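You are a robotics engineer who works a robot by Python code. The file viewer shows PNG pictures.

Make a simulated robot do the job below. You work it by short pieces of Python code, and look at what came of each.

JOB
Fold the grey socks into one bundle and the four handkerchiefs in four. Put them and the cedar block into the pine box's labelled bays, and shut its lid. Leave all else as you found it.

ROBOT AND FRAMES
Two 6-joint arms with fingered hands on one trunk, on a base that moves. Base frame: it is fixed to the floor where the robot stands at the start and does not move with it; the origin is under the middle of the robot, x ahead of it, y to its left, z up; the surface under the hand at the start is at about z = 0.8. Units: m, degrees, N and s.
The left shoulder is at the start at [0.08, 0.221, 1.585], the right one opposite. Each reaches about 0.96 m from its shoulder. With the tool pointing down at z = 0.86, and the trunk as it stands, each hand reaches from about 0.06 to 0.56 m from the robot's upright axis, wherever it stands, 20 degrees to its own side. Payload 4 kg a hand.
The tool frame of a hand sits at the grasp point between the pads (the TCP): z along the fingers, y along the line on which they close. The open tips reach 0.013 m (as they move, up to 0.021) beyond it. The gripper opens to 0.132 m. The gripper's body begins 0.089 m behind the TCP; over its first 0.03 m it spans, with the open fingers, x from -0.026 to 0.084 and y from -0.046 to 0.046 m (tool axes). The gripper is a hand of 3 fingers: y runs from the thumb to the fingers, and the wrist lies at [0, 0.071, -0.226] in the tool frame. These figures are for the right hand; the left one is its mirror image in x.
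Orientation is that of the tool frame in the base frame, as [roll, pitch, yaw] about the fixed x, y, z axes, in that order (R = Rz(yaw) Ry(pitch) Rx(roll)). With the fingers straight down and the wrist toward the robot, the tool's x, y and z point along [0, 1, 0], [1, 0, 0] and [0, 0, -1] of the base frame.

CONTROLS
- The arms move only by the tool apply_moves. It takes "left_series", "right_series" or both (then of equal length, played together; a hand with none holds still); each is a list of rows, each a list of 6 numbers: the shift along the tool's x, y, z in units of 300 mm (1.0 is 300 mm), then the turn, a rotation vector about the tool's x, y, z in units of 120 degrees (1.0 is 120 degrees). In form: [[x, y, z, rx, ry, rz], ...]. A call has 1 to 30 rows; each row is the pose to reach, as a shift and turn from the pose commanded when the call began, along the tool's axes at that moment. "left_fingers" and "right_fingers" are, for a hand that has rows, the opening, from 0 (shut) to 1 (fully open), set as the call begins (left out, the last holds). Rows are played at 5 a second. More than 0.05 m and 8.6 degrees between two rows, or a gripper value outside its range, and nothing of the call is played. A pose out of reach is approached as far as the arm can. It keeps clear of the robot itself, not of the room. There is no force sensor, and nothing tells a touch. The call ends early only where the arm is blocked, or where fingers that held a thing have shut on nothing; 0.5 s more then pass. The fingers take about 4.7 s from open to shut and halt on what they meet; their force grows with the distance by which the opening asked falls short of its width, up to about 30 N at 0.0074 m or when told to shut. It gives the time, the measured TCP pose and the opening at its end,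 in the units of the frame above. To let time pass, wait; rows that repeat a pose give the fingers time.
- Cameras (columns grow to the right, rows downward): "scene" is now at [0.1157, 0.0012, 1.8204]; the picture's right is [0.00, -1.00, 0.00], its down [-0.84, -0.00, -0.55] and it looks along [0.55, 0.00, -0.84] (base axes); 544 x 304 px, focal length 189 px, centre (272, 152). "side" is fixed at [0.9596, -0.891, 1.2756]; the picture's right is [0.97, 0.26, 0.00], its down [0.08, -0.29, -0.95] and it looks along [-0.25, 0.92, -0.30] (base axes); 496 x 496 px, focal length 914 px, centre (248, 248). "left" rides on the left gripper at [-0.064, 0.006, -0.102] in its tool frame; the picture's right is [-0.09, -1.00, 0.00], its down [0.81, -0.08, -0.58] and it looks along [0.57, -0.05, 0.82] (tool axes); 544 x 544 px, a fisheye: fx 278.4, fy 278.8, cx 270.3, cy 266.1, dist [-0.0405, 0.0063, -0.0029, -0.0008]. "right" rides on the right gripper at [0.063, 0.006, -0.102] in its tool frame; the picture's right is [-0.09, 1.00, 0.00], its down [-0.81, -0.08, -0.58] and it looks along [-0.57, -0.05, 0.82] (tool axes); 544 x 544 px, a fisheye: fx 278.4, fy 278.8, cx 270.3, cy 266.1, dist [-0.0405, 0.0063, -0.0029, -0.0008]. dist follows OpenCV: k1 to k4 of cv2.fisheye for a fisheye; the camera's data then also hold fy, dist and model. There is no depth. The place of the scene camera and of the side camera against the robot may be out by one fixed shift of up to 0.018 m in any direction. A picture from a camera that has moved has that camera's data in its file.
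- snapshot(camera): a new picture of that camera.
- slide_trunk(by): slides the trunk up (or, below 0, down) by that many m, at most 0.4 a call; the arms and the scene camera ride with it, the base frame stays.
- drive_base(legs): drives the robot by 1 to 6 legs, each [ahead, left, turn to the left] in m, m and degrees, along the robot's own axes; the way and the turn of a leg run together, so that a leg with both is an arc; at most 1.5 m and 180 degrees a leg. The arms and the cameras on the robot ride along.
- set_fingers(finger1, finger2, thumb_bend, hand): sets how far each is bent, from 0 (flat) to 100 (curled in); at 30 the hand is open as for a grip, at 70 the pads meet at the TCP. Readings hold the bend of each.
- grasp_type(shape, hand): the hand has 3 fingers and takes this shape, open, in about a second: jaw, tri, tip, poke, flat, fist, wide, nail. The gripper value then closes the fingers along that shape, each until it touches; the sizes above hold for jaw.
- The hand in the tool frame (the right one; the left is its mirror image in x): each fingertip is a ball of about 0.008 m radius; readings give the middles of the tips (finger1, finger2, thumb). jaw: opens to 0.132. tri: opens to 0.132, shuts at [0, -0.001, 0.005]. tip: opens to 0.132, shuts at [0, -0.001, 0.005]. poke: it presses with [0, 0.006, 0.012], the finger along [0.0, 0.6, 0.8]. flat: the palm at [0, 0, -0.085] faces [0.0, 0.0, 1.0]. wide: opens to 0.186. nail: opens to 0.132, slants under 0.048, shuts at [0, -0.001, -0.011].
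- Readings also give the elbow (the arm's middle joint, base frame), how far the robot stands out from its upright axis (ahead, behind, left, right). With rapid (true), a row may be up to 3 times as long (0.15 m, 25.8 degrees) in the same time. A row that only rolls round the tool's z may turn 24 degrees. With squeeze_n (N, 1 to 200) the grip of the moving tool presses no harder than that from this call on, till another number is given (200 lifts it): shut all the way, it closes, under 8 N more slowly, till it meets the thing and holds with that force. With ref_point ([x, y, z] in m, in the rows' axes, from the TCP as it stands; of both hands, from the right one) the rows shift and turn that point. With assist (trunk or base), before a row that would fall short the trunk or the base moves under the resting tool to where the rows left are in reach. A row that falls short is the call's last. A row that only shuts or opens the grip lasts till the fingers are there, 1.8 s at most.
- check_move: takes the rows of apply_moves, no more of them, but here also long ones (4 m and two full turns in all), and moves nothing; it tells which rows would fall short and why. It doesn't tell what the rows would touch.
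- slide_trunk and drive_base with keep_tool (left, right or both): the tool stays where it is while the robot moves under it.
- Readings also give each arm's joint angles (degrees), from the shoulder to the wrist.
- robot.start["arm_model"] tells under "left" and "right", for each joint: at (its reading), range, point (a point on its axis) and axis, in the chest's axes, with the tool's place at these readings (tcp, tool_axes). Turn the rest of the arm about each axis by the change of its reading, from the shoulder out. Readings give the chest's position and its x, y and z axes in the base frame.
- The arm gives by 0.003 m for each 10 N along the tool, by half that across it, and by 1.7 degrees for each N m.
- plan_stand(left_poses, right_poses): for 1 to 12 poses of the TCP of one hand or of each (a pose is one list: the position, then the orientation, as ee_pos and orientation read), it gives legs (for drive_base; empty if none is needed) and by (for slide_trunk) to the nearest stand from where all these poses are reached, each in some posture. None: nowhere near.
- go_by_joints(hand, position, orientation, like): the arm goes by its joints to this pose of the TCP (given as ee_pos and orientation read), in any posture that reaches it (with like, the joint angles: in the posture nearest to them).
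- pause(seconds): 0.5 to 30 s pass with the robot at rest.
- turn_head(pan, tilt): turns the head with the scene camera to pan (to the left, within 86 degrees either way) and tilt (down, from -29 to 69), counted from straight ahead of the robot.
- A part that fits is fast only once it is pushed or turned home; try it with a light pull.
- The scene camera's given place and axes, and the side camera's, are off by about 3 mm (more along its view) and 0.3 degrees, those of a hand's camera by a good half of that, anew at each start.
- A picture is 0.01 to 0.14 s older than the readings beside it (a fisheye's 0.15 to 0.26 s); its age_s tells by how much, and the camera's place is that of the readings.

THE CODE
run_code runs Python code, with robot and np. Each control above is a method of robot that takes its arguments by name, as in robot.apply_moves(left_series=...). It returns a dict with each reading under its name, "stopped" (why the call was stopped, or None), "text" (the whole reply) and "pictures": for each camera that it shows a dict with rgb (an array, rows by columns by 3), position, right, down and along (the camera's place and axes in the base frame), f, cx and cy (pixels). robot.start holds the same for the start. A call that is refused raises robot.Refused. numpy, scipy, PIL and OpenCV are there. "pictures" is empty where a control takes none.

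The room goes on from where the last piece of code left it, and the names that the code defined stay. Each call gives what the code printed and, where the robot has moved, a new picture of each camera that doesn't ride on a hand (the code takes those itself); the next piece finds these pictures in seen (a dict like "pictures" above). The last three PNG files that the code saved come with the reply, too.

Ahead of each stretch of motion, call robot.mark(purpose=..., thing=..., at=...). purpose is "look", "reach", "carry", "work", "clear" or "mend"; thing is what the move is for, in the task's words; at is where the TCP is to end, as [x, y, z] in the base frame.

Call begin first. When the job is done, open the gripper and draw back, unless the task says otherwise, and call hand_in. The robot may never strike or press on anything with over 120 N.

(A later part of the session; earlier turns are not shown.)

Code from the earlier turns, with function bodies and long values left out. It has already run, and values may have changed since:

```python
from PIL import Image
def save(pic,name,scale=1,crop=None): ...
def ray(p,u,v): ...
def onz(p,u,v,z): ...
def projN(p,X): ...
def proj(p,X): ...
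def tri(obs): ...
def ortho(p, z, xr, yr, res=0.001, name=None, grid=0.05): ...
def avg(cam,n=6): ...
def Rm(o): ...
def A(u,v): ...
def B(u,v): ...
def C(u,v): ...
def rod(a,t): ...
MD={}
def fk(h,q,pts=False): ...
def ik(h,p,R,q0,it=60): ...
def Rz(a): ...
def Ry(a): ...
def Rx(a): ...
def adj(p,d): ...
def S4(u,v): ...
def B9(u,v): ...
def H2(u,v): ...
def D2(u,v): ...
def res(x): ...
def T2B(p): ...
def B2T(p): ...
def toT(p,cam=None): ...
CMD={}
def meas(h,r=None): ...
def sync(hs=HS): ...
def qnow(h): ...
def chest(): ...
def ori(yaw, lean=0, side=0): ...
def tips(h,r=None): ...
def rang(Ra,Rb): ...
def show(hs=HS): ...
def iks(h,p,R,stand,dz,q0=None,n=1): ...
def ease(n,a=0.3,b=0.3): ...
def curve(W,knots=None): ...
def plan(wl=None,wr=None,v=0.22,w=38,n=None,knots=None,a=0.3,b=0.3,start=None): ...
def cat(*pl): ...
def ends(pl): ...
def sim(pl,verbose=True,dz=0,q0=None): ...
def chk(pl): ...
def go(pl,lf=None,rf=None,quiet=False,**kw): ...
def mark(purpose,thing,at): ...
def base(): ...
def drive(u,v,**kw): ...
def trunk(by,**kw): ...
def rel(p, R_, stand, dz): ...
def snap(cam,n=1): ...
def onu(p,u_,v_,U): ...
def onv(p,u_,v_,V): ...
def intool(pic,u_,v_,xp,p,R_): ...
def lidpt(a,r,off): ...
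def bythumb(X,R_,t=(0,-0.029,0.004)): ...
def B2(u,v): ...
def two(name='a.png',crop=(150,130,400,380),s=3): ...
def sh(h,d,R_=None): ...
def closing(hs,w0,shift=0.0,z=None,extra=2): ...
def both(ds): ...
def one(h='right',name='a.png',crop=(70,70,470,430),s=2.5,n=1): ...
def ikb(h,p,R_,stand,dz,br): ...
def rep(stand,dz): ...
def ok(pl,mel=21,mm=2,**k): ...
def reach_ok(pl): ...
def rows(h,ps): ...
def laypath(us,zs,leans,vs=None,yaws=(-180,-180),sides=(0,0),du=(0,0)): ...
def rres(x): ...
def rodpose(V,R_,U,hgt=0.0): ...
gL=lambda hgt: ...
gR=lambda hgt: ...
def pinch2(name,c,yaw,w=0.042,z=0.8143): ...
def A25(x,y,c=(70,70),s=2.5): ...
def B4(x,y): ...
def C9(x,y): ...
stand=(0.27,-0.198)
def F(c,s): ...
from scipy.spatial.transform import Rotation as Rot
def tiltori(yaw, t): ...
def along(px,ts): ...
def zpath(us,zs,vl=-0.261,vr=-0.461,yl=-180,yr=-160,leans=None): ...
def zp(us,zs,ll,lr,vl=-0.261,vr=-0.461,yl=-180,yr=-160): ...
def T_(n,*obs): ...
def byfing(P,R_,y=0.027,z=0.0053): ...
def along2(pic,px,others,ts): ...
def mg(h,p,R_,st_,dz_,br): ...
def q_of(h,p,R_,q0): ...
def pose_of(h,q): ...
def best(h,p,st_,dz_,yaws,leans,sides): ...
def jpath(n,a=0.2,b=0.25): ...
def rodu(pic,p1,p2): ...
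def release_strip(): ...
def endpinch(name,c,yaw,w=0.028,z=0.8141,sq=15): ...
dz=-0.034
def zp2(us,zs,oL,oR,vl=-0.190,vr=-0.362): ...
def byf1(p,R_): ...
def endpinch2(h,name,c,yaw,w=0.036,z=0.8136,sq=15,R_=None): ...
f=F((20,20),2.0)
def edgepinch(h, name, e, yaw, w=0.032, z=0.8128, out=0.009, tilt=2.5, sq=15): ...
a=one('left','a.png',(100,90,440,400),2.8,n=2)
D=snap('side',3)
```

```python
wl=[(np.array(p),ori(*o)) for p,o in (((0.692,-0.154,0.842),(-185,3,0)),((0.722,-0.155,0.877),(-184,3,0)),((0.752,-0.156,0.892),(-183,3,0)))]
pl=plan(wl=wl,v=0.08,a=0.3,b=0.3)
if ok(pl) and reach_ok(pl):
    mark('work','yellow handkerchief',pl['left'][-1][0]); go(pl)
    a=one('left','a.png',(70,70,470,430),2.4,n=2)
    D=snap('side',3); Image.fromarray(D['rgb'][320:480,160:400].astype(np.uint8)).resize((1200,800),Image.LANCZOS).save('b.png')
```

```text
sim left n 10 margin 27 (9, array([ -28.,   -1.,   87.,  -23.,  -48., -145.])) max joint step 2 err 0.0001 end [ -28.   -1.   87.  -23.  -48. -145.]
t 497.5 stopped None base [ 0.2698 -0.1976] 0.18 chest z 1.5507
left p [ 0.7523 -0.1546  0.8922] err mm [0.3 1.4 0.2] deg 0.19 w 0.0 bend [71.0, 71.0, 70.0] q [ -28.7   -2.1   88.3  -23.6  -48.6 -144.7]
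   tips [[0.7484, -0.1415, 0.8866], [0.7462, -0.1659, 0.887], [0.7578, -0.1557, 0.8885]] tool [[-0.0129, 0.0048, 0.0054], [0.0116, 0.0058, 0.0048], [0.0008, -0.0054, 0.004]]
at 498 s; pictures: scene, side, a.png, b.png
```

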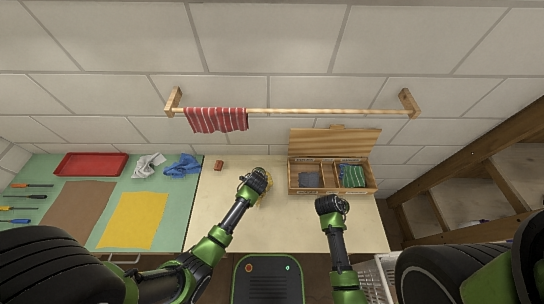

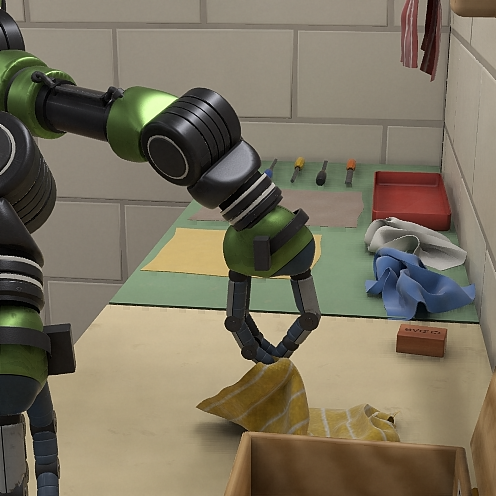

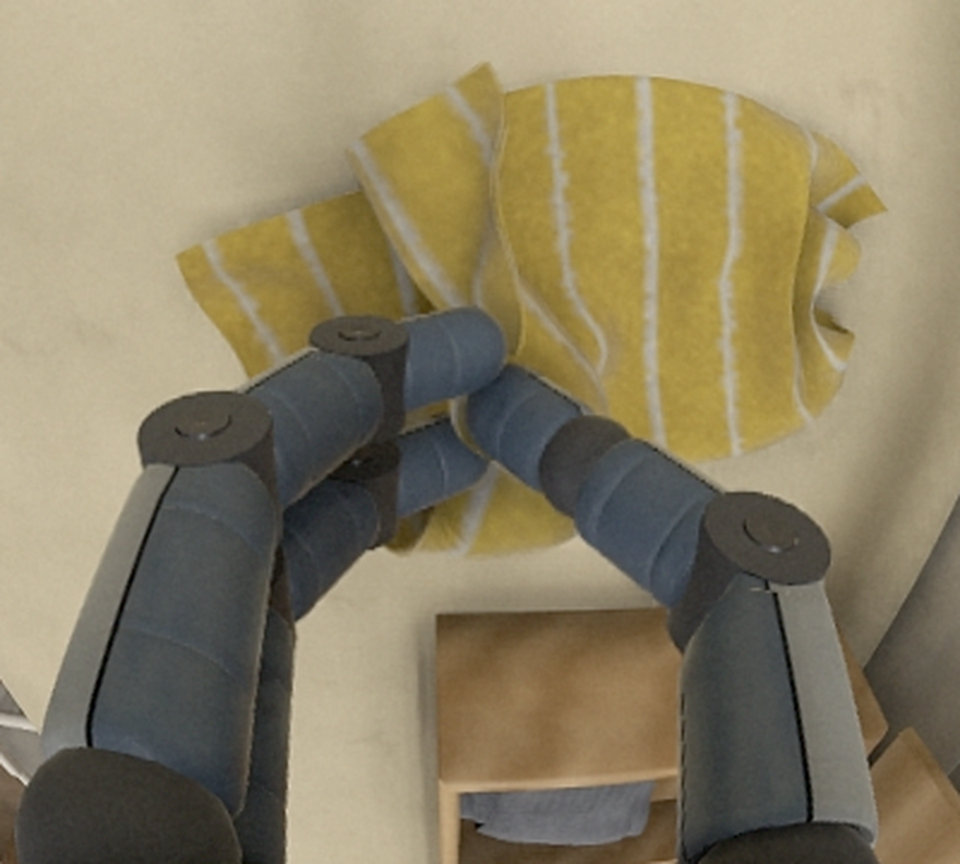

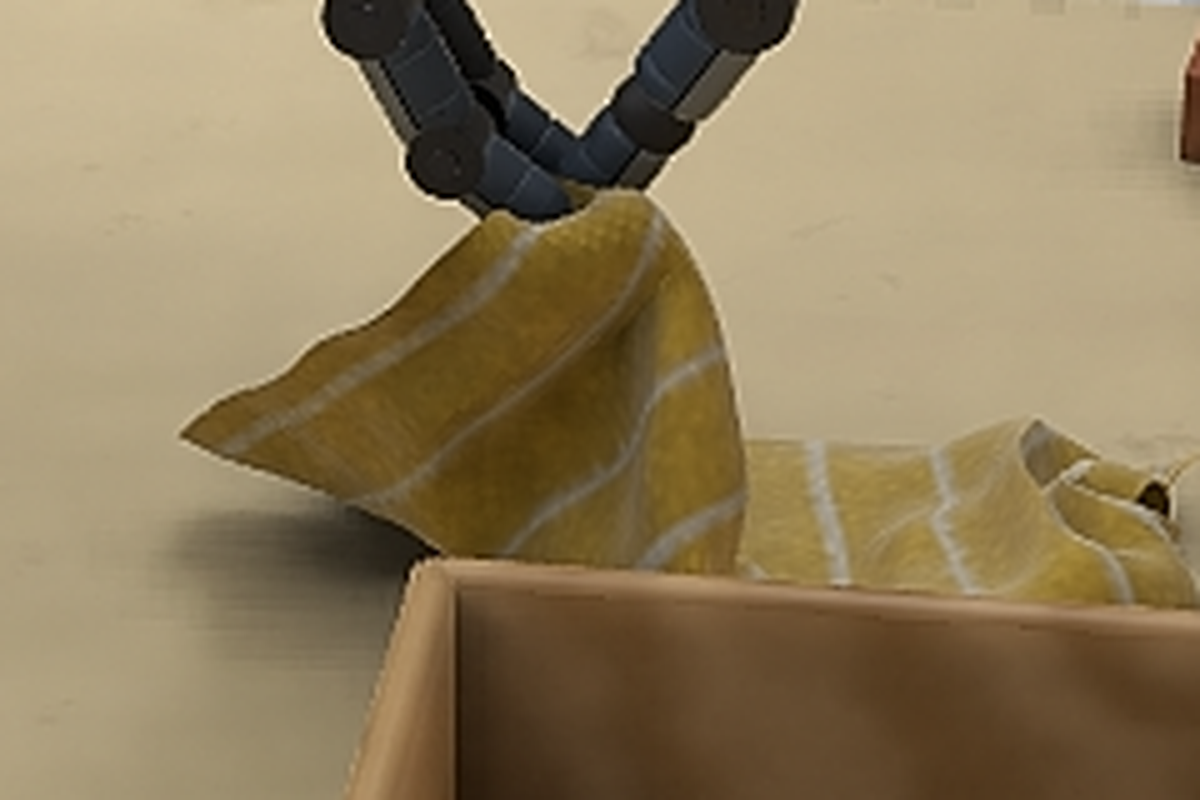

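```python
wl=[(np.array(p),ori(*o)) for p,o in (((0.720,-0.154,0.874),(-184,3,0)),((0.688,-0.151,0.846),(-185,3,0)),((0.668,-0.149,0.826),(-185,3,0)))]
pl=plan(wl=wl,v=0.09,a=0.3,b=0.35)
if ok(pl) and reach_ok(pl):
    mark('mend','yellow handkerchief',pl['left'][-1][0]); go(pl)
    a=one('left','a.png',(70,70,500,430),2.4,n=2)
    D=snap('side',3); Image.fromarray(D['rgb'][320:480,140:400].astype(np.uint8)).resize((1300,800),Image.LANCZOS).save('b.png')
```

```text
sim left n 8 margin 27 (0, array([ -29.,   -2.,   88.,  -23.,  -48., -145.])) max joint step 3 err 0.0000 end [ -35.  -10.   85.  -32.  -40. -132.]
t 500.0 stopped None base [ 0.2698 -0.1976] 0.18 chest z 1.5507
left p [ 0.6685 -0.1475  0.8264] err mm [0.5 1.5 0.4] deg 0.22 w 0.0 bend [71.0, 71.0, 70.0] q [ -35.   -10.7   85.4  -32.4  -40.6 -131.5]
   tips [[0.6651, -0.1342, 0.8208], [0.662, -0.1585, 0.8212], [0.674, -0.1487, 0.8227]] tool [[-0.0129, 0.0048, 0.0054], [0.0116, 0.0058, 0.0048], [0.0008, -0.0054, 0.004]]
at 500 s; pictures: scene, side, a.png, b.png
```

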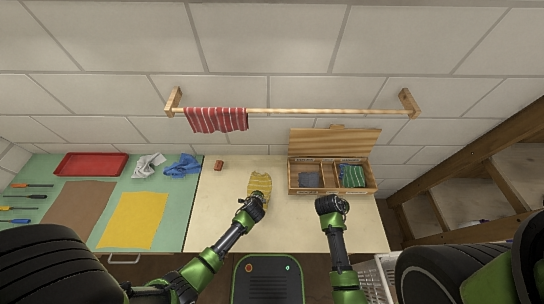

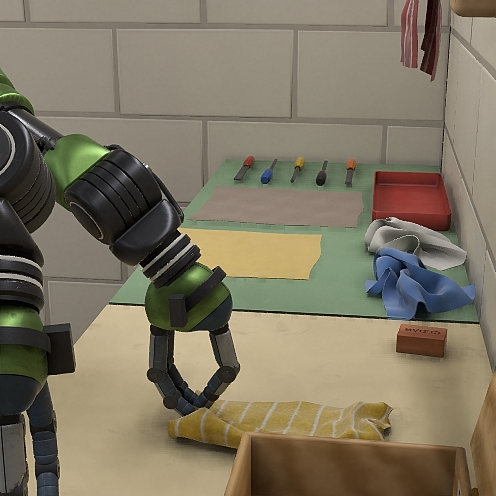

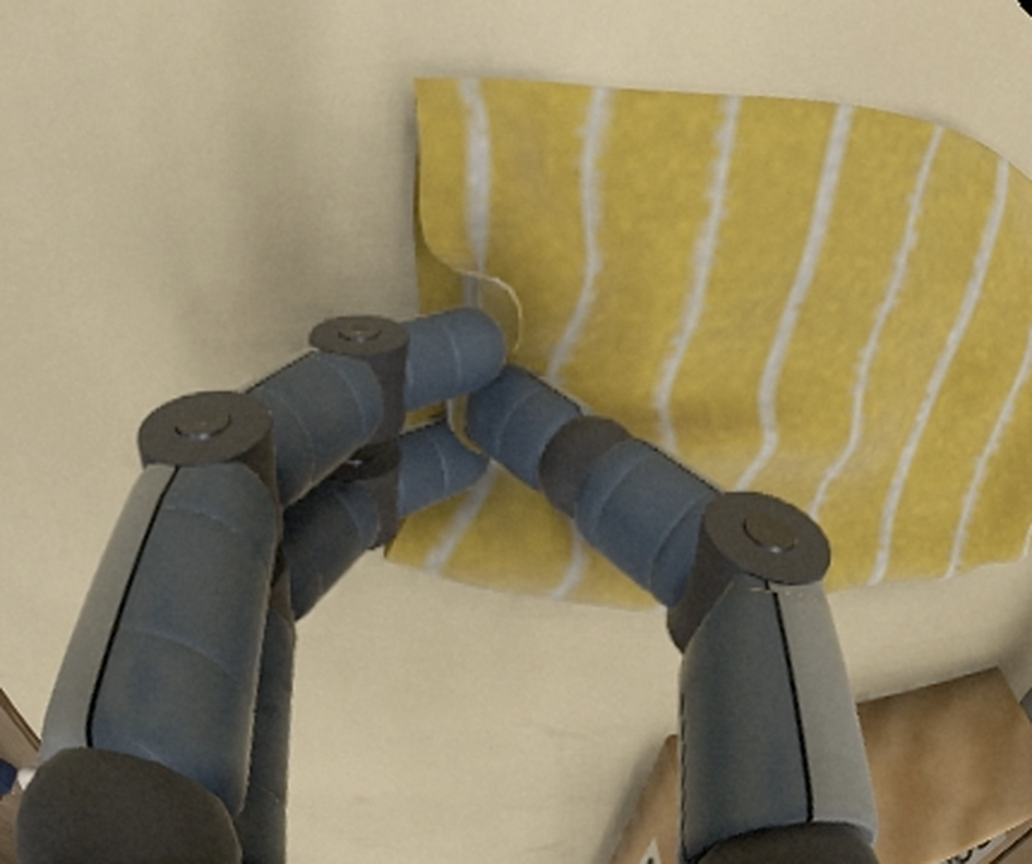

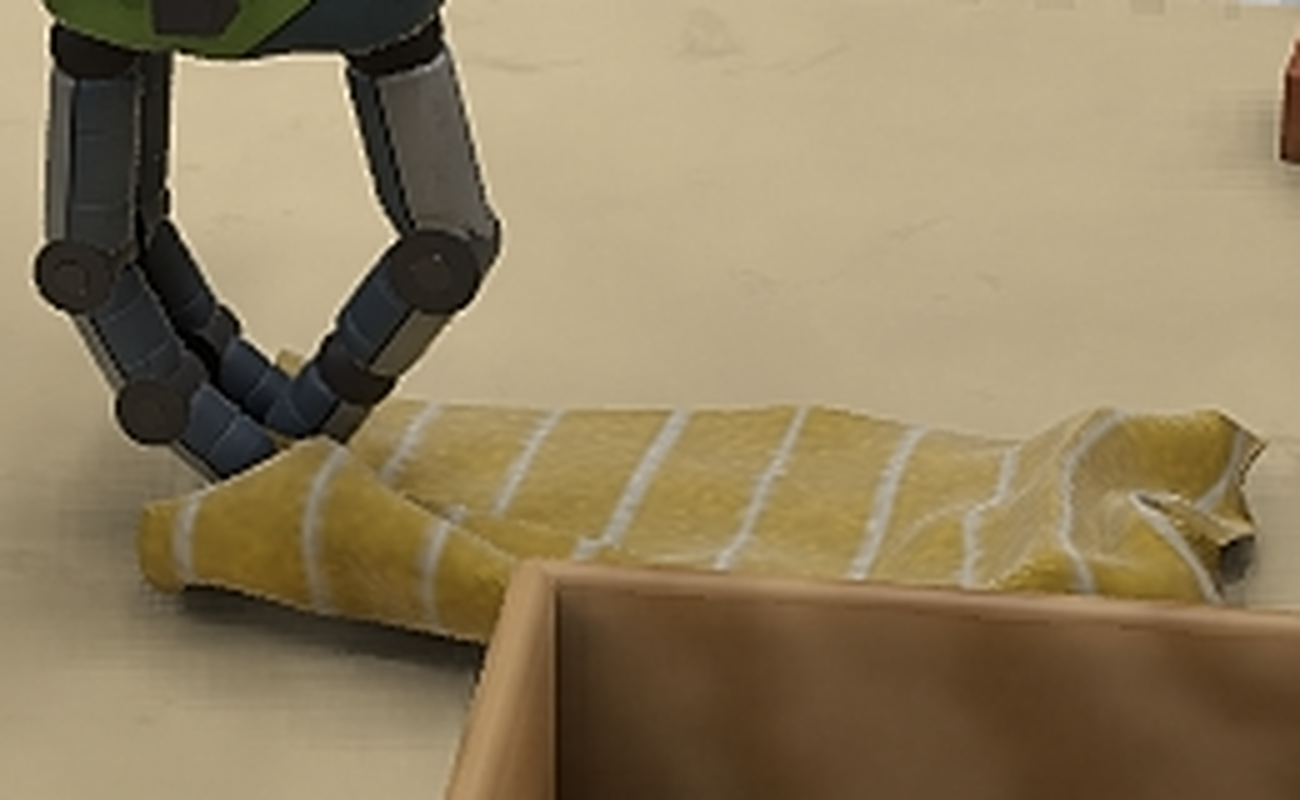

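```python
p0,R0=CMD['left']
p1={'left':[(p0+np.array([-0.002*i,0,0.0005*i]),R0) for i in range(1,6)]}
p2=plan(wl=[(np.array([0.655,-0.14,0.862]),ori(-183,3,0)),(np.array([0.70,-0.02,0.875]),ori(-172,5,-3)),(np.array([0.76,0.045,0.865]),ori(-165,6,-6))],
        wr=[(np.array([0.62,-0.44,0.915]),ori(112,4,0)),(np.array([0.69,-0.28,0.925]),ori(150,3,0)),(np.array([0.765,-0.165,0.89]),ori(174,2,0))],v=0.2,start={'left':p1['left'][-1],'right':CMD['right']},a=0.2)
pl=cat(p1,p2)
print([round(float(np.linalg.norm(a[0]-b[0])),2) for a,b in zip(pl['left'],pl['right'])])
if ok(pl) and reach_ok(pl):
    mark('reach','yellow handkerchief',pl['right'][-1][0]); go(pl,lf=0.024,rf=0.046)
    a,b=two('c.png',crop=(40,40,500,460),s=1.8)
    ortho(b,0.804,(0.60,0.92),(-0.26,-0.04),res=0.0003,name='a.png',grid=0.02)
```

```text
[0.34, 0.34, 0.34, 0.34, 0.34, 0.33, 0.3, 0.28, 0.27, 0.27, 0.27, 0.27, 0.26, 0.24, 0.23, 0.22, 0.21]
sim left n 17 margin 7 (16, array([   5.,   -7.,   88.,   -3.,  -36., -165.])) max joint step 7 err 0.0001 end [   5.   -7.   88.   -3.  -36. -165.]
sim right n 17 margin 36 (7, array([-19., -21., 109., -41., -79., -95.])) max joint step 7 err 0.0000 end [ -38.    8.   76.  -34.  -56. -124.]
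t 504.8 stopped None base [ 0.2698 -0.1976] 0.18 chest z 1.5507
left p [0.7599 0.0462 0.8658] err mm [-0.1  1.2  0.8] deg 0.22 w 0.0239 bend [63.0, 63.0, 63.0] q [   4.8   -8.    89.2   -3.2  -36.4 -165.3]
   tips [[0.738, 0.0518, 0.8578], [0.7448, 0.0285, 0.8612], [0.7809, 0.0517, 0.8632]] tool [[-0.012, 0.0202, 0.005], [0.0125, 0.0196, 0.0048], [-0.0003, -0.0214, 0.0042]]
right p [ 0.7651 -0.1635  0.8914] err mm [0.1 1.5 1.4] deg 0.10 w 0.0465 bend [56.0, 56.0, 56.0] q [ -38.     7.8   77.   -33.7  -56.6 -124.1]
   tips [[0.7335, -0.172, 0.8855], [0.7356, -0.1487, 0.8849], [0.7969, -0.1667, 0.8879]] tool [[0.0118, 0.0307, 0.0048], [-0.0116, 0.0311, 0.0055], [-0.0001, -0.0318, 0.0046]]
at 505 s; pictures: scene, side, c.png, a.png
```

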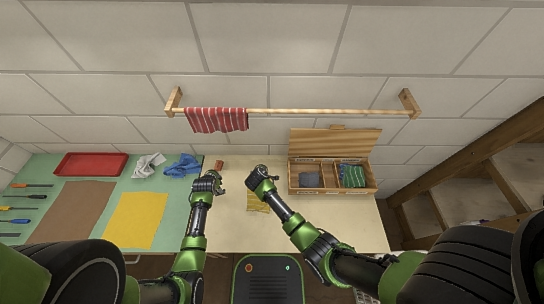

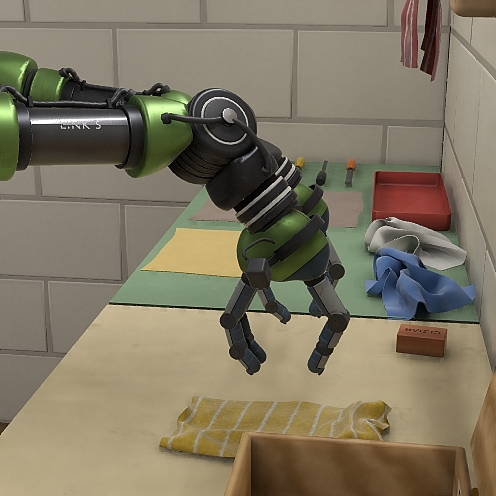

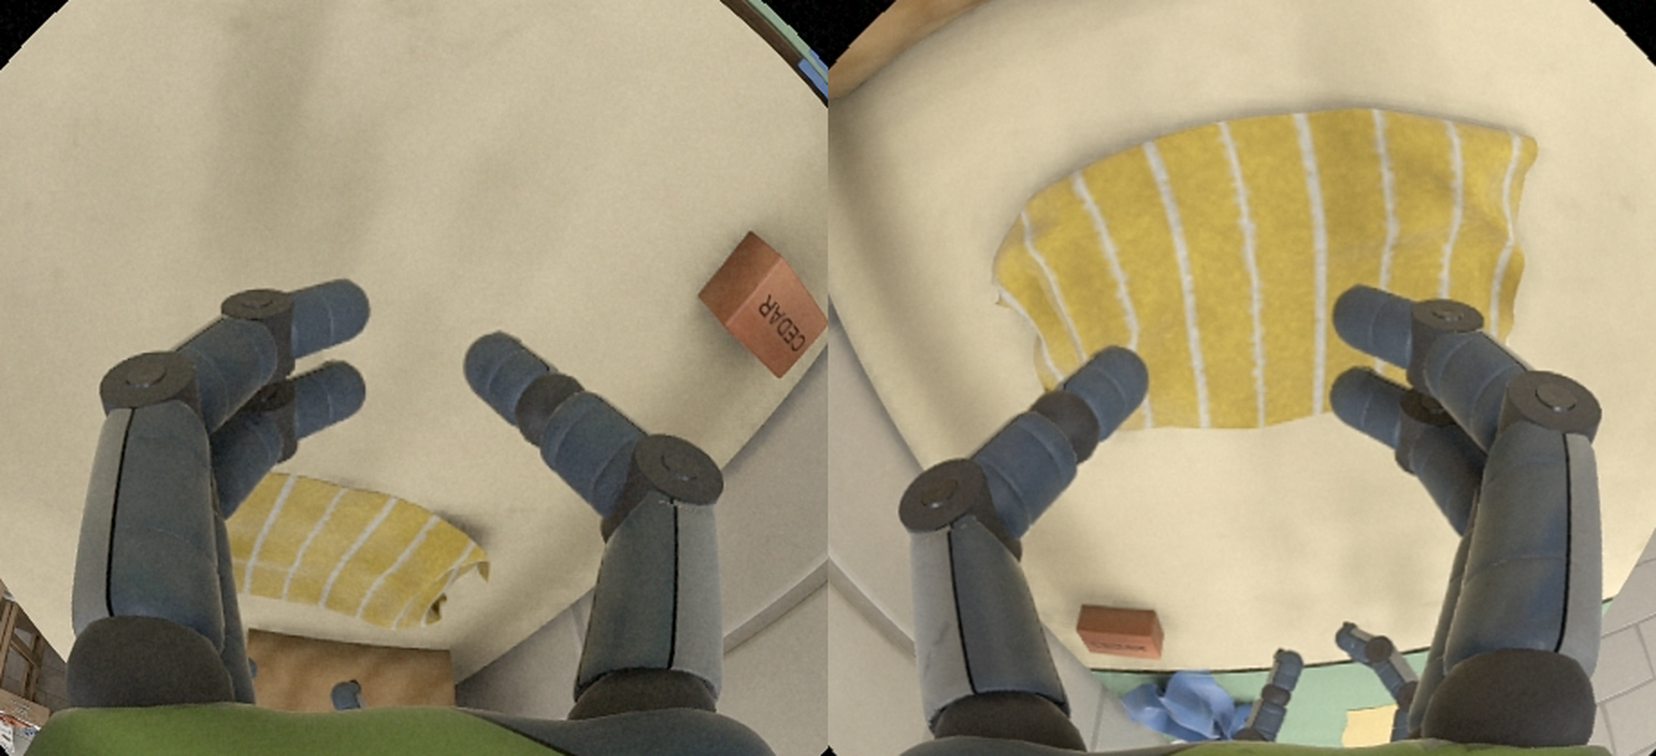

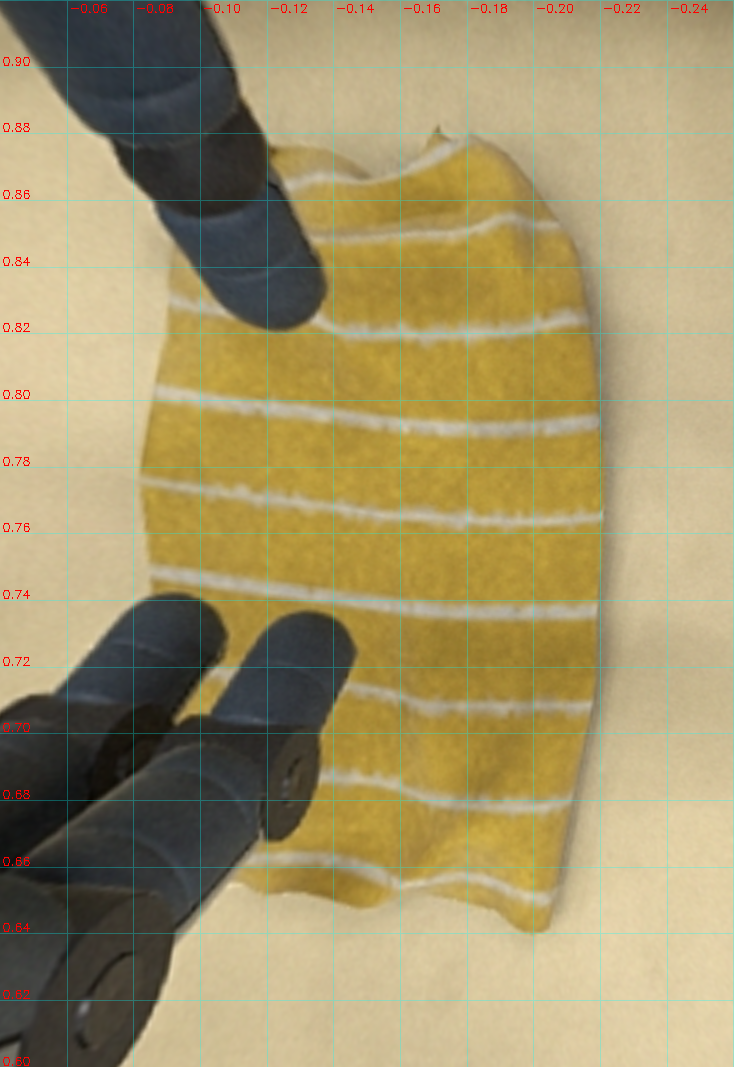

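```python
a=one('left','a.png',(150,280,330,400),7,n=6)
ortho(a,0.803,(0.66,0.92),(-0.26,-0.04),res=0.0003,name='c.png',grid=0.02)
D=snap('side',4); Image.fromarray(D['rgb'][380:470,150:400].astype(np.uint8)).resize((1500,540),Image.LANCZOS).save('b.png')
```

```text
at 505 s; pictures: a.png, c.png, b.png
```

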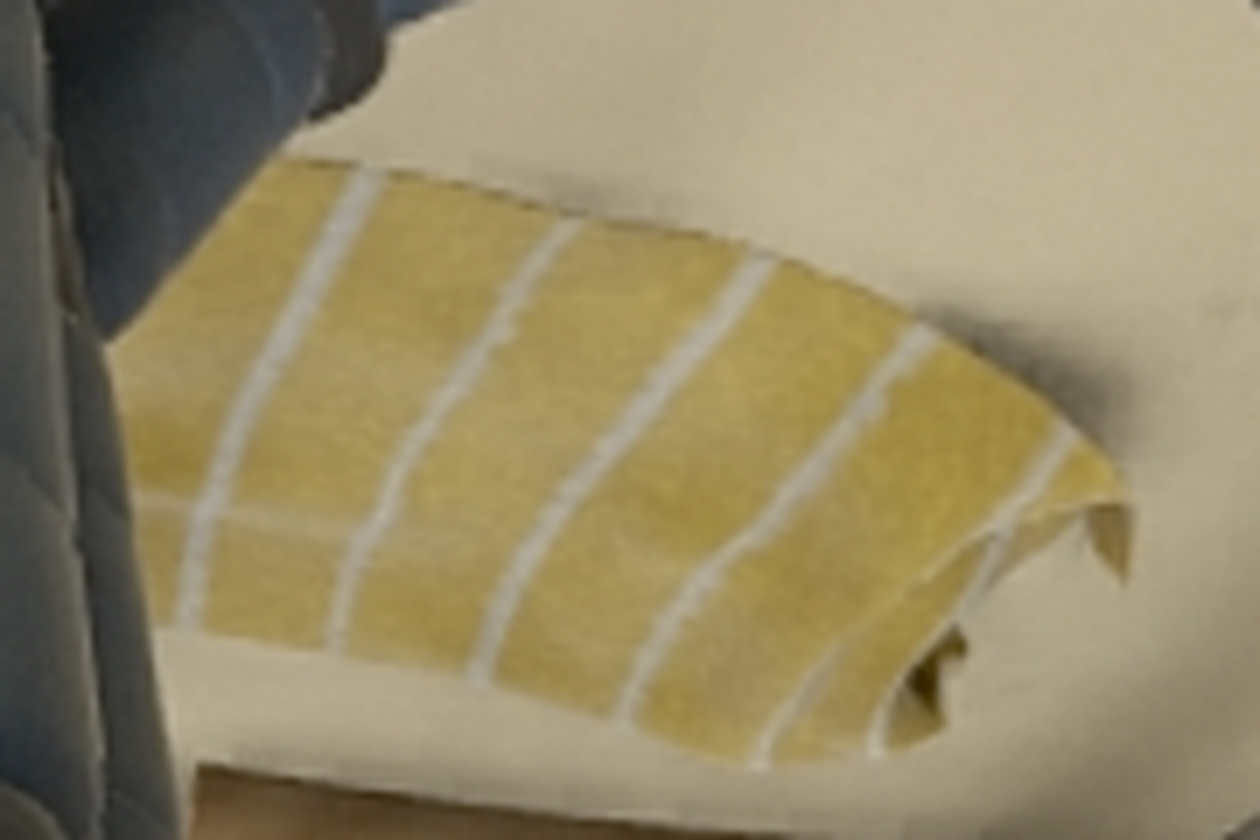

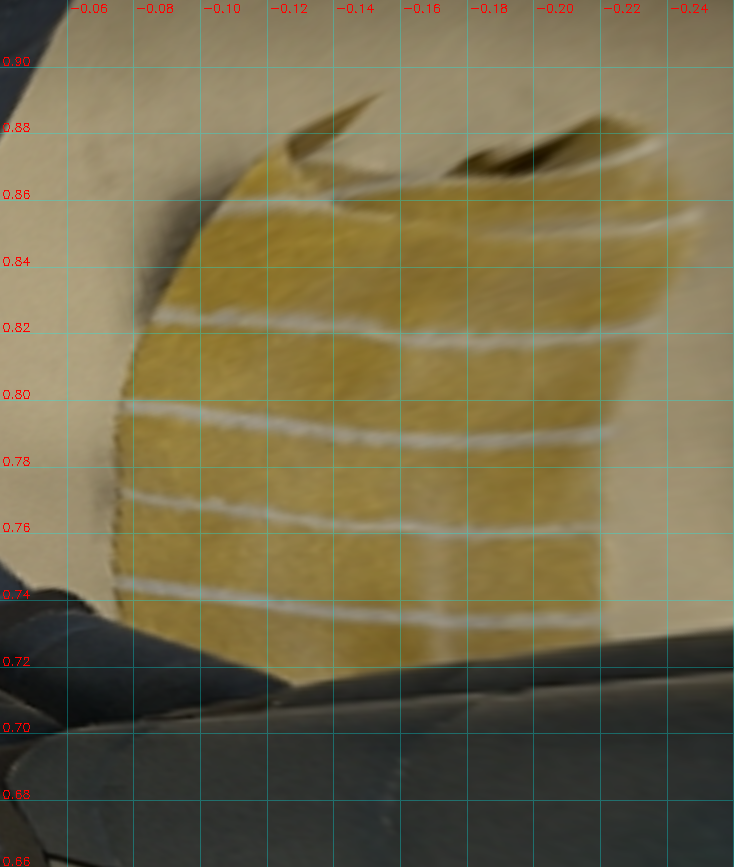

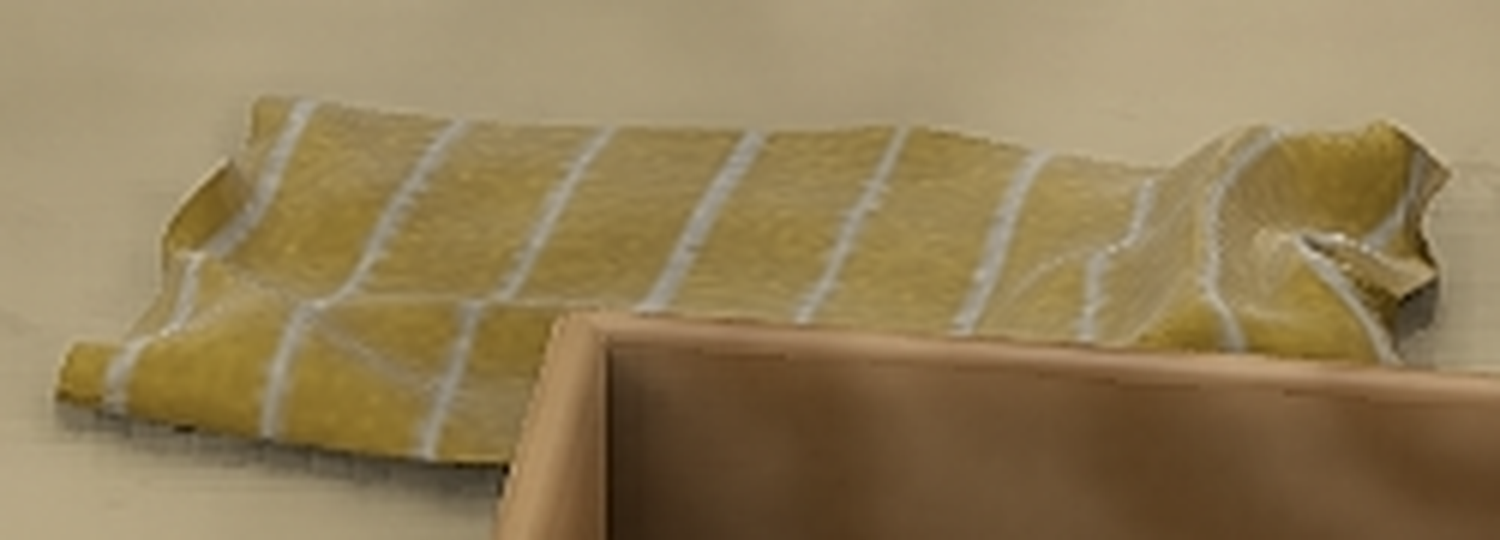

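```python
b=snap('right',4); S=snap('scene',4)
fa=F((150,280),7); fd=F((150,380),6)
for xy in ((1127,585),(1128,505),(1085,515)):
    for xy2 in ((1447,172),(1390,125),(1435,285)):
        T_('%s %s'%(xy,xy2),(a,*fa(*xy)),(D,*fd(*xy2)))
print('near corner',onz(D,*fd(257,98),0.805))
im=b['rgb'][90:330,110:460]; im=(255*(im/255.)**0.8).astype(np.uint8); Image.fromarray(im).resize((1400,960),Image.LANCZOS).save('a.png')
for h,p,os_ in (('right',(0.875,-0.125,0.82),[(y,l,s) for y in (190,205) for l in (5,15,25) for s in (0,10)]),('left',(0.672,-0.105,0.813),[(y,l,0) for y in (-50,-65,-80) for l in (0,)])):
    for o in os_: 
        m,q=ikb(h,p,ori(*o),stand,dz,-1); print(h,o,round(m),None if q is None else q.round())
```

```text
(1127, 585) (1447, 172) [ 0.87  -0.118  0.823] [0.0008 0.0008]
(1127, 585) (1390, 125) [ 0.861 -0.108  0.828] [0.0031 0.0031]
(1127, 585) (1435, 285) [ 0.873 -0.133  0.812] [0.0067 0.0067]
(1128, 505) (1447, 172) [ 0.868 -0.107  0.816] [0.0017 0.0017]
(1128, 505) (1390, 125) [ 0.86  -0.098  0.821] [0.0007 0.0007]
(1128, 505) (1435, 285) [ 0.871 -0.122  0.805] [0.0041 0.0041]
(1085, 515) (1447, 172) [ 0.865 -0.111  0.817] [0.0044 0.0044]
(1085, 515) (1390, 125) [ 0.857 -0.102  0.822] [0.0019 0.0019]
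(1085, 515) (1435, 285) [ 0.869 -0.126  0.805] [0.0012 0.0012]
near corner [ 0.64869241 -0.0839021   0.805     ]
right (190, 5, 0) -99 None
right (190, 5, 10) 2 [ -29.   36.   17.  -53.  -10. -108.]
right (190, 15, 0) -99 None
right (190, 15, 10) 13 [-32.  28.  28. -88. -14. -74.]
right (190, 25, 0) -99 None
right (190, 25, 10) 10 [ -35.   26.   25. -121.  -25.  -41.]
right (205, 5, 0) -99 None
right (205, 5, 10) -36 [ -27.   35.   19.   35.   -5. -208.]
right (205, 15, 0) 8 [-33.  31.  23. -84. -11. -96.]
right (205, 15, 10) 15 [ -30.   26.   30. -108.   -3.  -66.]
right (205, 25, 0) 7 [ -36.   29.   22. -124.  -19.  -58.]
right (205, 25, 10) 14 [ -32.   24.   29. -145.  -16.  -31.]
left (-50, 0, 0) 8 [ -26.   10.   61.  -16. -107.  -23.]
left (-65, 0, 0) 11 [ -29.    8.   63.  -23. -104.  -35.]
left (-80, 0, 0) 16 [-31.   6.  66. -30. -99. -47.]
at 505 s; pictures: a.png
```

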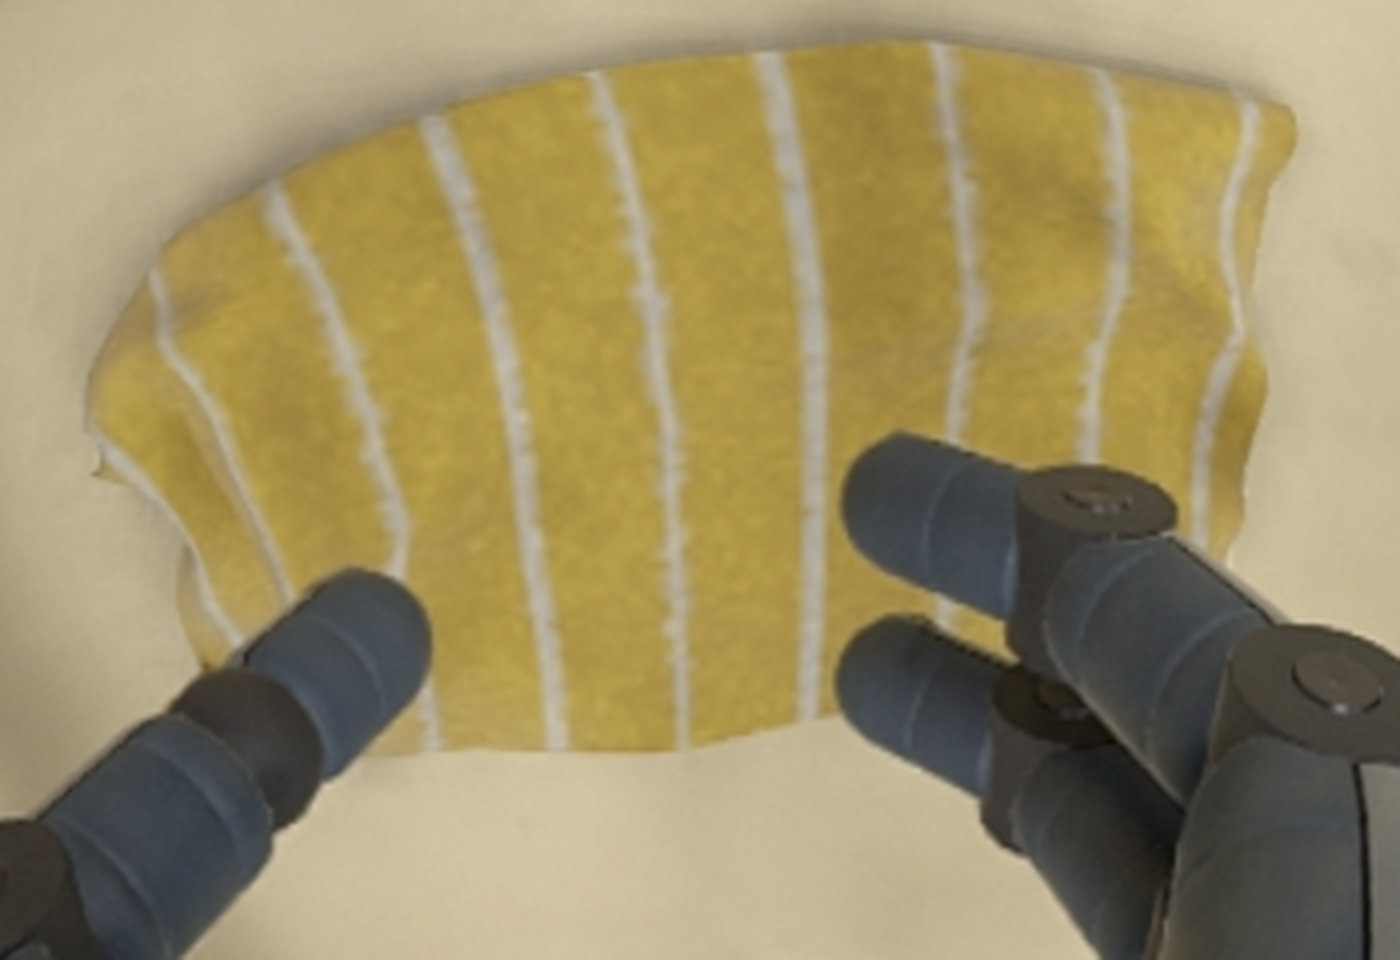

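```python
print(MD['left'].keys())
for yR in (125,140,155):
    pl=plan(wl=[(np.array([0.82,-0.02,0.89]),ori(-162,8,-4)),(np.array([0.856,-0.098,0.866]),ori(-160,6,-3))],
            wr=[(np.array([0.70,-0.14,0.885]),ori((174+yR)/2,1,0)),(np.array([0.662,-0.10,0.852]),ori(yR,0,0))],v=0.16)
    print(yR,ok(pl),reach_ok(pl))
```

```text
dict_keys(['at', 'rng', 'pt', 'ax', 'tcp', 'R'])
sim left n 9 margin 9 (0, array([   4.,   -7.,   88.,   -5.,  -37., -163.])) max joint step 7 err 0.0000 end [ -18.   11.   67.  -34.  -44. -123.]
sim right n 9 margin 25 (8, array([-54.,  17.,  58., -37., -90., -66.])) max joint step 8 err 0.0000 end [-54.  17.  58. -37. -90. -66.]
CHECK: left hand would fall short: row 5, 6 (row 5: the arm would meet the other arm; short by 0.012 m and 0.0 degrees; the last pose is in reach with the trunk moved by -0.1 m; with assist the robot looks for a place from which the rows are in reach)
right hand would fall short: row 6 (row 6: the arm would meet the other arm; short by 0.01 m and 4.0 degrees; another posture of the arm reaches the last pose; with assist the robot looks for a place from which the rows are in reach)
left fingertips at the last pose, as now bent (base frame): [[0.839, 0.006, 0.859], [0.85, -0.016, 0.861], [0.881, 0.013, 0.865]]
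right fingertips at the last pose, as now bent (base frame): [[0.639, -0.006, 0.848], [0.657, 0.01, 0.848], [0.69, -0.045, 0.849]]
125 True False
sim left n 8 margin 10 (0, array([   3.,   -7.,   88.,   -5.,  -37., -162.])) max joint step 7 err 0.0000 end [ -18.   11.   67.  -34.  -44. -123.]
sim right n 8 margin 33 (7, array([-55.,  13.,  63., -40., -82., -78.])) max joint step 7 err 0.0000 end [-55.  13.  63. -40. -82. -78.]
CHECK: left hand would fall short: row 5, 6 (row 5: the arm would meet the other arm; short by 0.014 m and 0.0 degrees; the last pose is in reach with the trunk moved by -0.1 m; with assist the robot looks for a place from which the rows are in reach)
right hand would fall short: row 5, 6 (row 5: the arm would meet the other arm; short by 0.01 m and 3.0 degrees; another posture of the arm reaches the last pose; with assist the robot looks for a place from which the rows are in reach)
left fingertips at the last pose, as now bent (base frame): [[0.839, 0.006, 0.859], [0.85, -0.016, 0.861], [0.881, 0.013, 0.865]]
right fingertips at the last pose, as now bent (base frame): [[0.636, -0.014, 0.848], [0.65, 0.006, 0.848], [0.696, -0.038, 0.849]]
140 True False
sim left n 8 margin 10 (0, array([   3.,   -7.,   88.,   -5.,  -37., -162.])) max joint step 7 err 0.0000 end [ -18.   11.   67.  -34.  -44. -123.]
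sim right n 8 margin 41 (7, array([-54.,  10.,  67., -41., -74., -90.])) max joint step 6 err 0.0000 end [-54.  10.  67. -41. -74. -90.]
CHECK: left hand would fall short: row 5, 6 (row 5: the arm would meet the other arm; short by 0.003 m and 0.0 degrees; the last pose is in reach with the trunk moved by -0.1 m; with assist the robot looks for a place from which the rows are in reach)
right hand would fall short: row 6 (row 6: the arm would meet the other arm; short by 0.012 m and 2.0 degrees; another posture of the arm reaches the last pose; with assist the robot looks for a place from which the rows are in reach)
left fingertips at the last pose, as now bent (base frame): [[0.839, 0.006, 0.859], [0.85, -0.016, 0.861], [0.881, 0.013, 0.865]]
right fingertips at the last pose, as now bent (base frame): [[0.636, -0.022, 0.848], [0.643, 0.0, 0.848], [0.699, -0.031, 0.849]]
155 True False
at 505 s; pictures: scene, side
```

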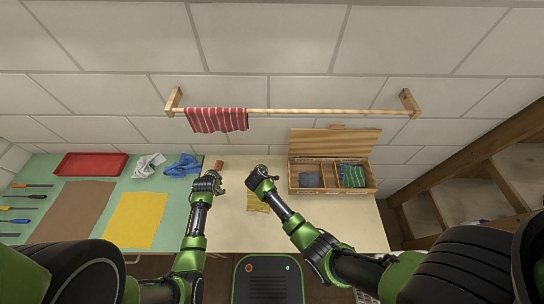

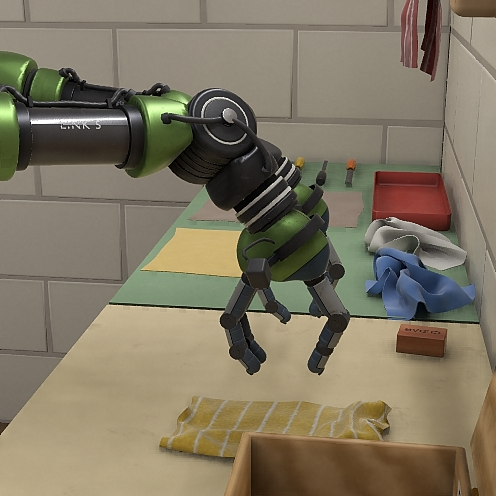

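```python
for oL in ((-160,6,-20),(-150,4,-25),(-140,4,-28)):
  for yR in (140,160):
    pl=plan(wl=[(np.array([0.82,-0.01,0.885]),ori(*((np.array(oL)+(-165,6,-6))/2))),(np.array([0.862,-0.106,0.825]),ori(*oL))],
            wr=[(np.array([0.69,-0.15,0.885]),ori((174+yR)/2,1,0)),(np.array([0.662,-0.10,0.814]),ori(yR,0,0))],v=0.16)
    Q=sim(pl,verbose=False)
    r=robot.check_move(**{h+'_series':rows(h,ps) for h,ps in pl.items()})
    print(oL,yR,Q['left'][-1].round(),Q['right'][-1].round(),r['text'][:160].replace('\n',' '))
```

```text
(-160, 6, -20) 140 [ -10.   14.   55.  -11.  -27. -133.] [-55.  17.  51. -41. -76. -72.] left hand would fall short: row 7, 8 (row 7: the arm would meet the other arm; short by 0.012 m and 1.0 degrees; another posture of the arm reaches the last pos
(-160, 6, -20) 160 [ -10.   14.   55.  -11.  -27. -133.] [-54.  12.  58. -43. -65. -89.] left hand would fall short: row 9 (row 9: the arm would meet the other arm; short by 0.013 m and 0.0 degrees; another posture of the arm reaches the last pose; 
(-150, 4, -25) 140 [  -9.   16.   53.   -9.  -32. -126.] [-55.  17.  51. -41. -76. -72.] left hand would fall short: row 8 (row 8: the arm would meet the other arm; short by 0.019 m and 1.0 degrees; another posture of the arm reaches the last pose; 
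(-150, 4, -25) 160 [  -9.   16.   53.   -9.  -32. -126.] [-54.  12.  58. -43. -65. -89.] every row is in reach left fingertips at the last pose, as now bent (base frame): [[0.846, -0.008, 0.82], [0.86, -0.025, 0.829], [0.886, 0.007, 0.819]] right fi
(-140, 4, -28) 140 [  -8.   17.   51.  -10.  -36. -116.] [-55.  17.  51. -41. -76. -72.] left hand would fall short: row 9, 10 (row 9: the arm would meet the other arm; short by 0.024 m and 3.0 degrees; another posture of the arm reaches the last po
(-140, 4, -28) 160 [  -8.   17.   51.  -10.  -36. -116.] [-54.  12.  58. -43. -65. -89.] every row is in reach left fingertips at the last pose, as now bent (base frame): [[0.847, -0.012, 0.822], [0.864, -0.026, 0.831], [0.883, 0.009, 0.817]] right
at 505 s; pictures: scene, side
```

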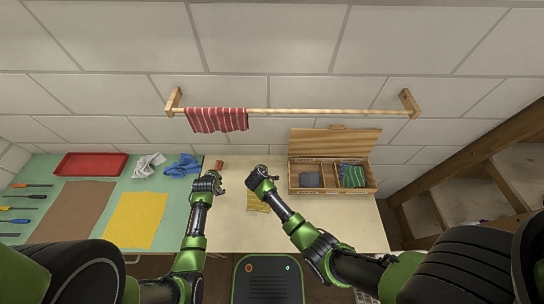

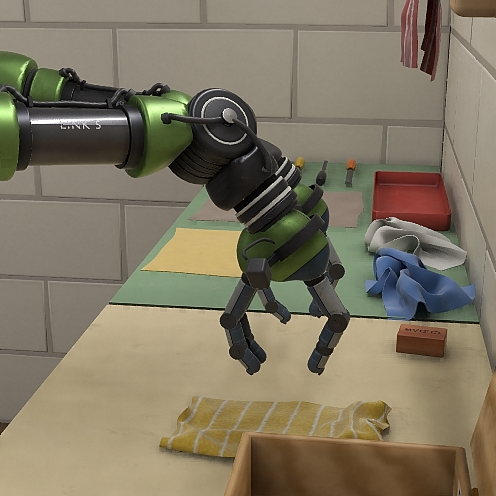

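```python
pl=plan(wl=[(np.array([0.71,-0.01,0.868]),ori(-115,3,-5)),(np.array([0.664,-0.092,0.848]),ori(-62,0,-6))],
        wr=[(np.array([0.745,-0.27,0.92]),ori(174,4,0)),(np.array([0.72,-0.335,0.925]),ori(174,5,0))],v=0.2,w=40)
if ok(pl) and reach_ok(pl):
    mark('mend','yellow handkerchief',pl['left'][-1][0]); go(pl,lf=0.024,rf=0.026)
    a=one('left','a.png',(70,70,470,430),2.5,n=3)
    ortho(a,0.804,(0.61,0.76),(-0.20,-0.04),res=0.0002,name='c.png',grid=0.02)
```

```text
sim left n 17 margin 7 (16, array([ -24.,    2.,   78.,  -20., -108.,  -41.])) max joint step 12 err 0.0001 end [ -24.    2.   78.  -20. -108.  -41.]
sim right n 17 margin 24 (16, array([ -18.,  -13.,  104.,  -21.,  -50., -148.])) max joint step 3 err 0.0001 end [ -18.  -13.  104.  -21.  -50. -148.]
t 509.4 stopped None base [ 0.2698 -0.1976] 0.18 chest z 1.5507
left p [ 0.6644 -0.0917  0.8486] err mm [0.4 0.3 0.6] deg 0.26 w 0.0239 bend [63.0, 63.0, 63.0] q [ -24.     1.5   78.5  -20.1 -108.7  -40.6]
   tips [[0.6633, -0.1156, 0.846], [0.6847, -0.1036, 0.845], [0.6542, -0.0735, 0.8425]] tool [[-0.012, 0.0202, 0.005], [0.0125, 0.0196, 0.0048], [-0.0003, -0.0214, 0.0042]]
right p [ 0.7201 -0.3341  0.926 ] err mm [0.1 0.9 1. ] deg 0.36 w 0.0258 bend [62.0, 62.0, 62.0] q [ -18.   -13.2  104.3  -21.   -50.5 -148.3]
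   tips [[0.6998, -0.344, 0.9196], [0.7011, -0.3204, 0.9197], [0.7421, -0.3355, 0.9242]] tool [[0.012, 0.0197, 0.0046], [-0.0116, 0.0208, 0.0047], [-0.0008, -0.0218, 0.0036]]
at 509 s; pictures: scene, side, a.png, c.png
```

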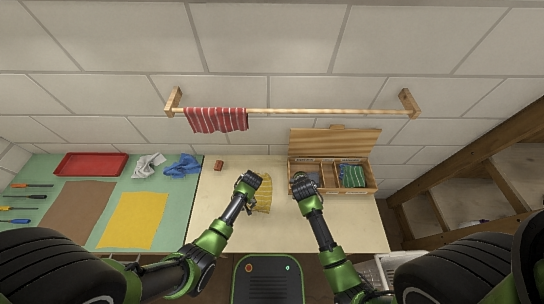

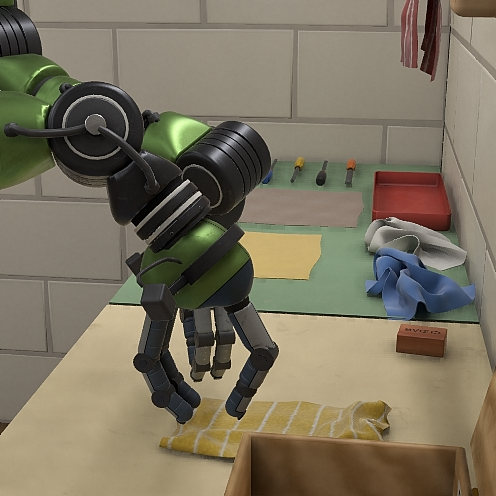

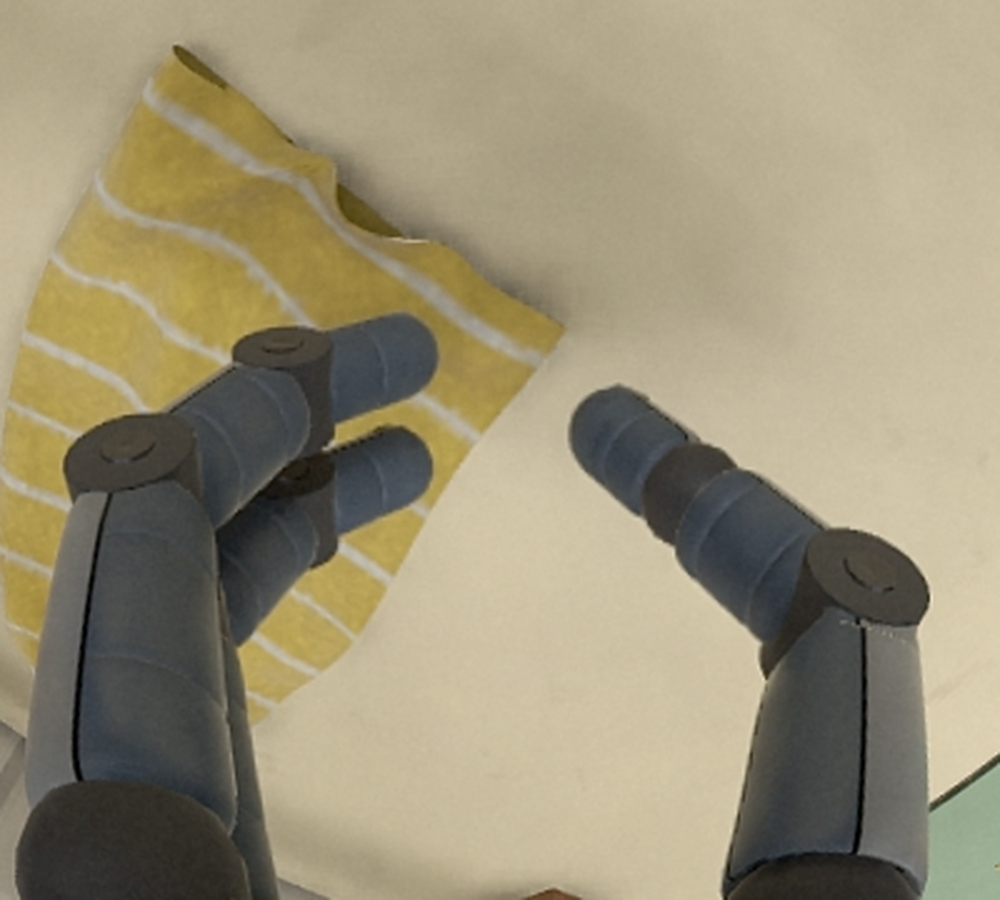

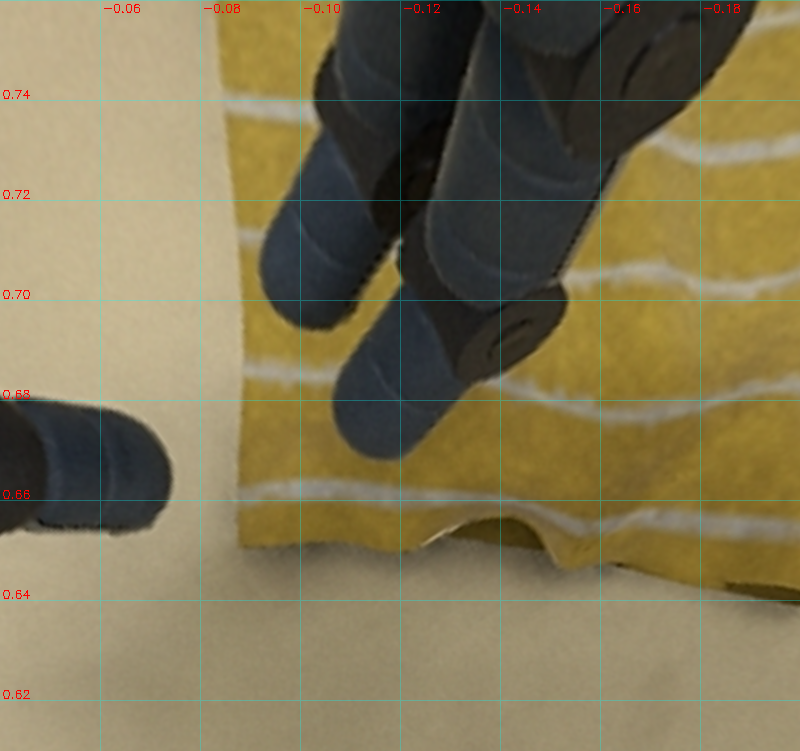

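```python
def pressori(yaw,t):
    # t>0: thumb lower than fingers
    R_=ori(yaw)@Rot.from_euler('x',t,degrees=True).as_matrix()
    if R_[2,1]*t<0: R_=ori(yaw)@Rot.from_euler('x',-t,degrees=True).as_matrix()
    return R_
Rp=pressori(-184,2.0); print(Rp[:,1])
c=np.array([0.6665,-0.1195])
pl=plan(wl=[(np.array([0.665,-0.105,0.852]),ori(-125,0,-3)),(np.array([c[0],c[1],0.842]),Rp),(np.array([c[0],c[1],0.8115]),Rp)],v=0.10,w=40,b=0.4)
if ok(pl) and reach_ok(pl):
    mark('reach','yellow handkerchief',pl['left'][-1][0]); go(pl,lf=0.036)
    a=one('left','a.png',(100,90,440,400),2.8,n=2)
```

```text
[-0.99695636  0.06971398  0.0348995 ]
sim left n 29 margin 7 (0, array([ -24.,    2.,   78.,  -20., -108.,  -41.])) max joint step 8 err 0.0001 end [ -28.  -10.   83.  -23.  -40. -142.]
t 515.7 stopped None base [ 0.2698 -0.1976] 0.18 chest z 1.5508
left p [ 0.6683 -0.1194  0.8156] err mm [1.8 0.1 4.1] deg 0.71 w 0.0357 bend [59.0, 59.0, 59.0] q [ -28.7  -10.3   84.1  -24.1  -40.2 -141.4]
   tips [[0.6431, -0.1054, 0.8108], [0.6414, -0.1295, 0.8112], [0.6941, -0.1206, 0.8105]] tool [[-0.0122, 0.026, 0.0054], [0.012, 0.0261, 0.005], [-0.0005, -0.0259, 0.0045]]
at 516 s; pictures: scene, side, a.png
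```

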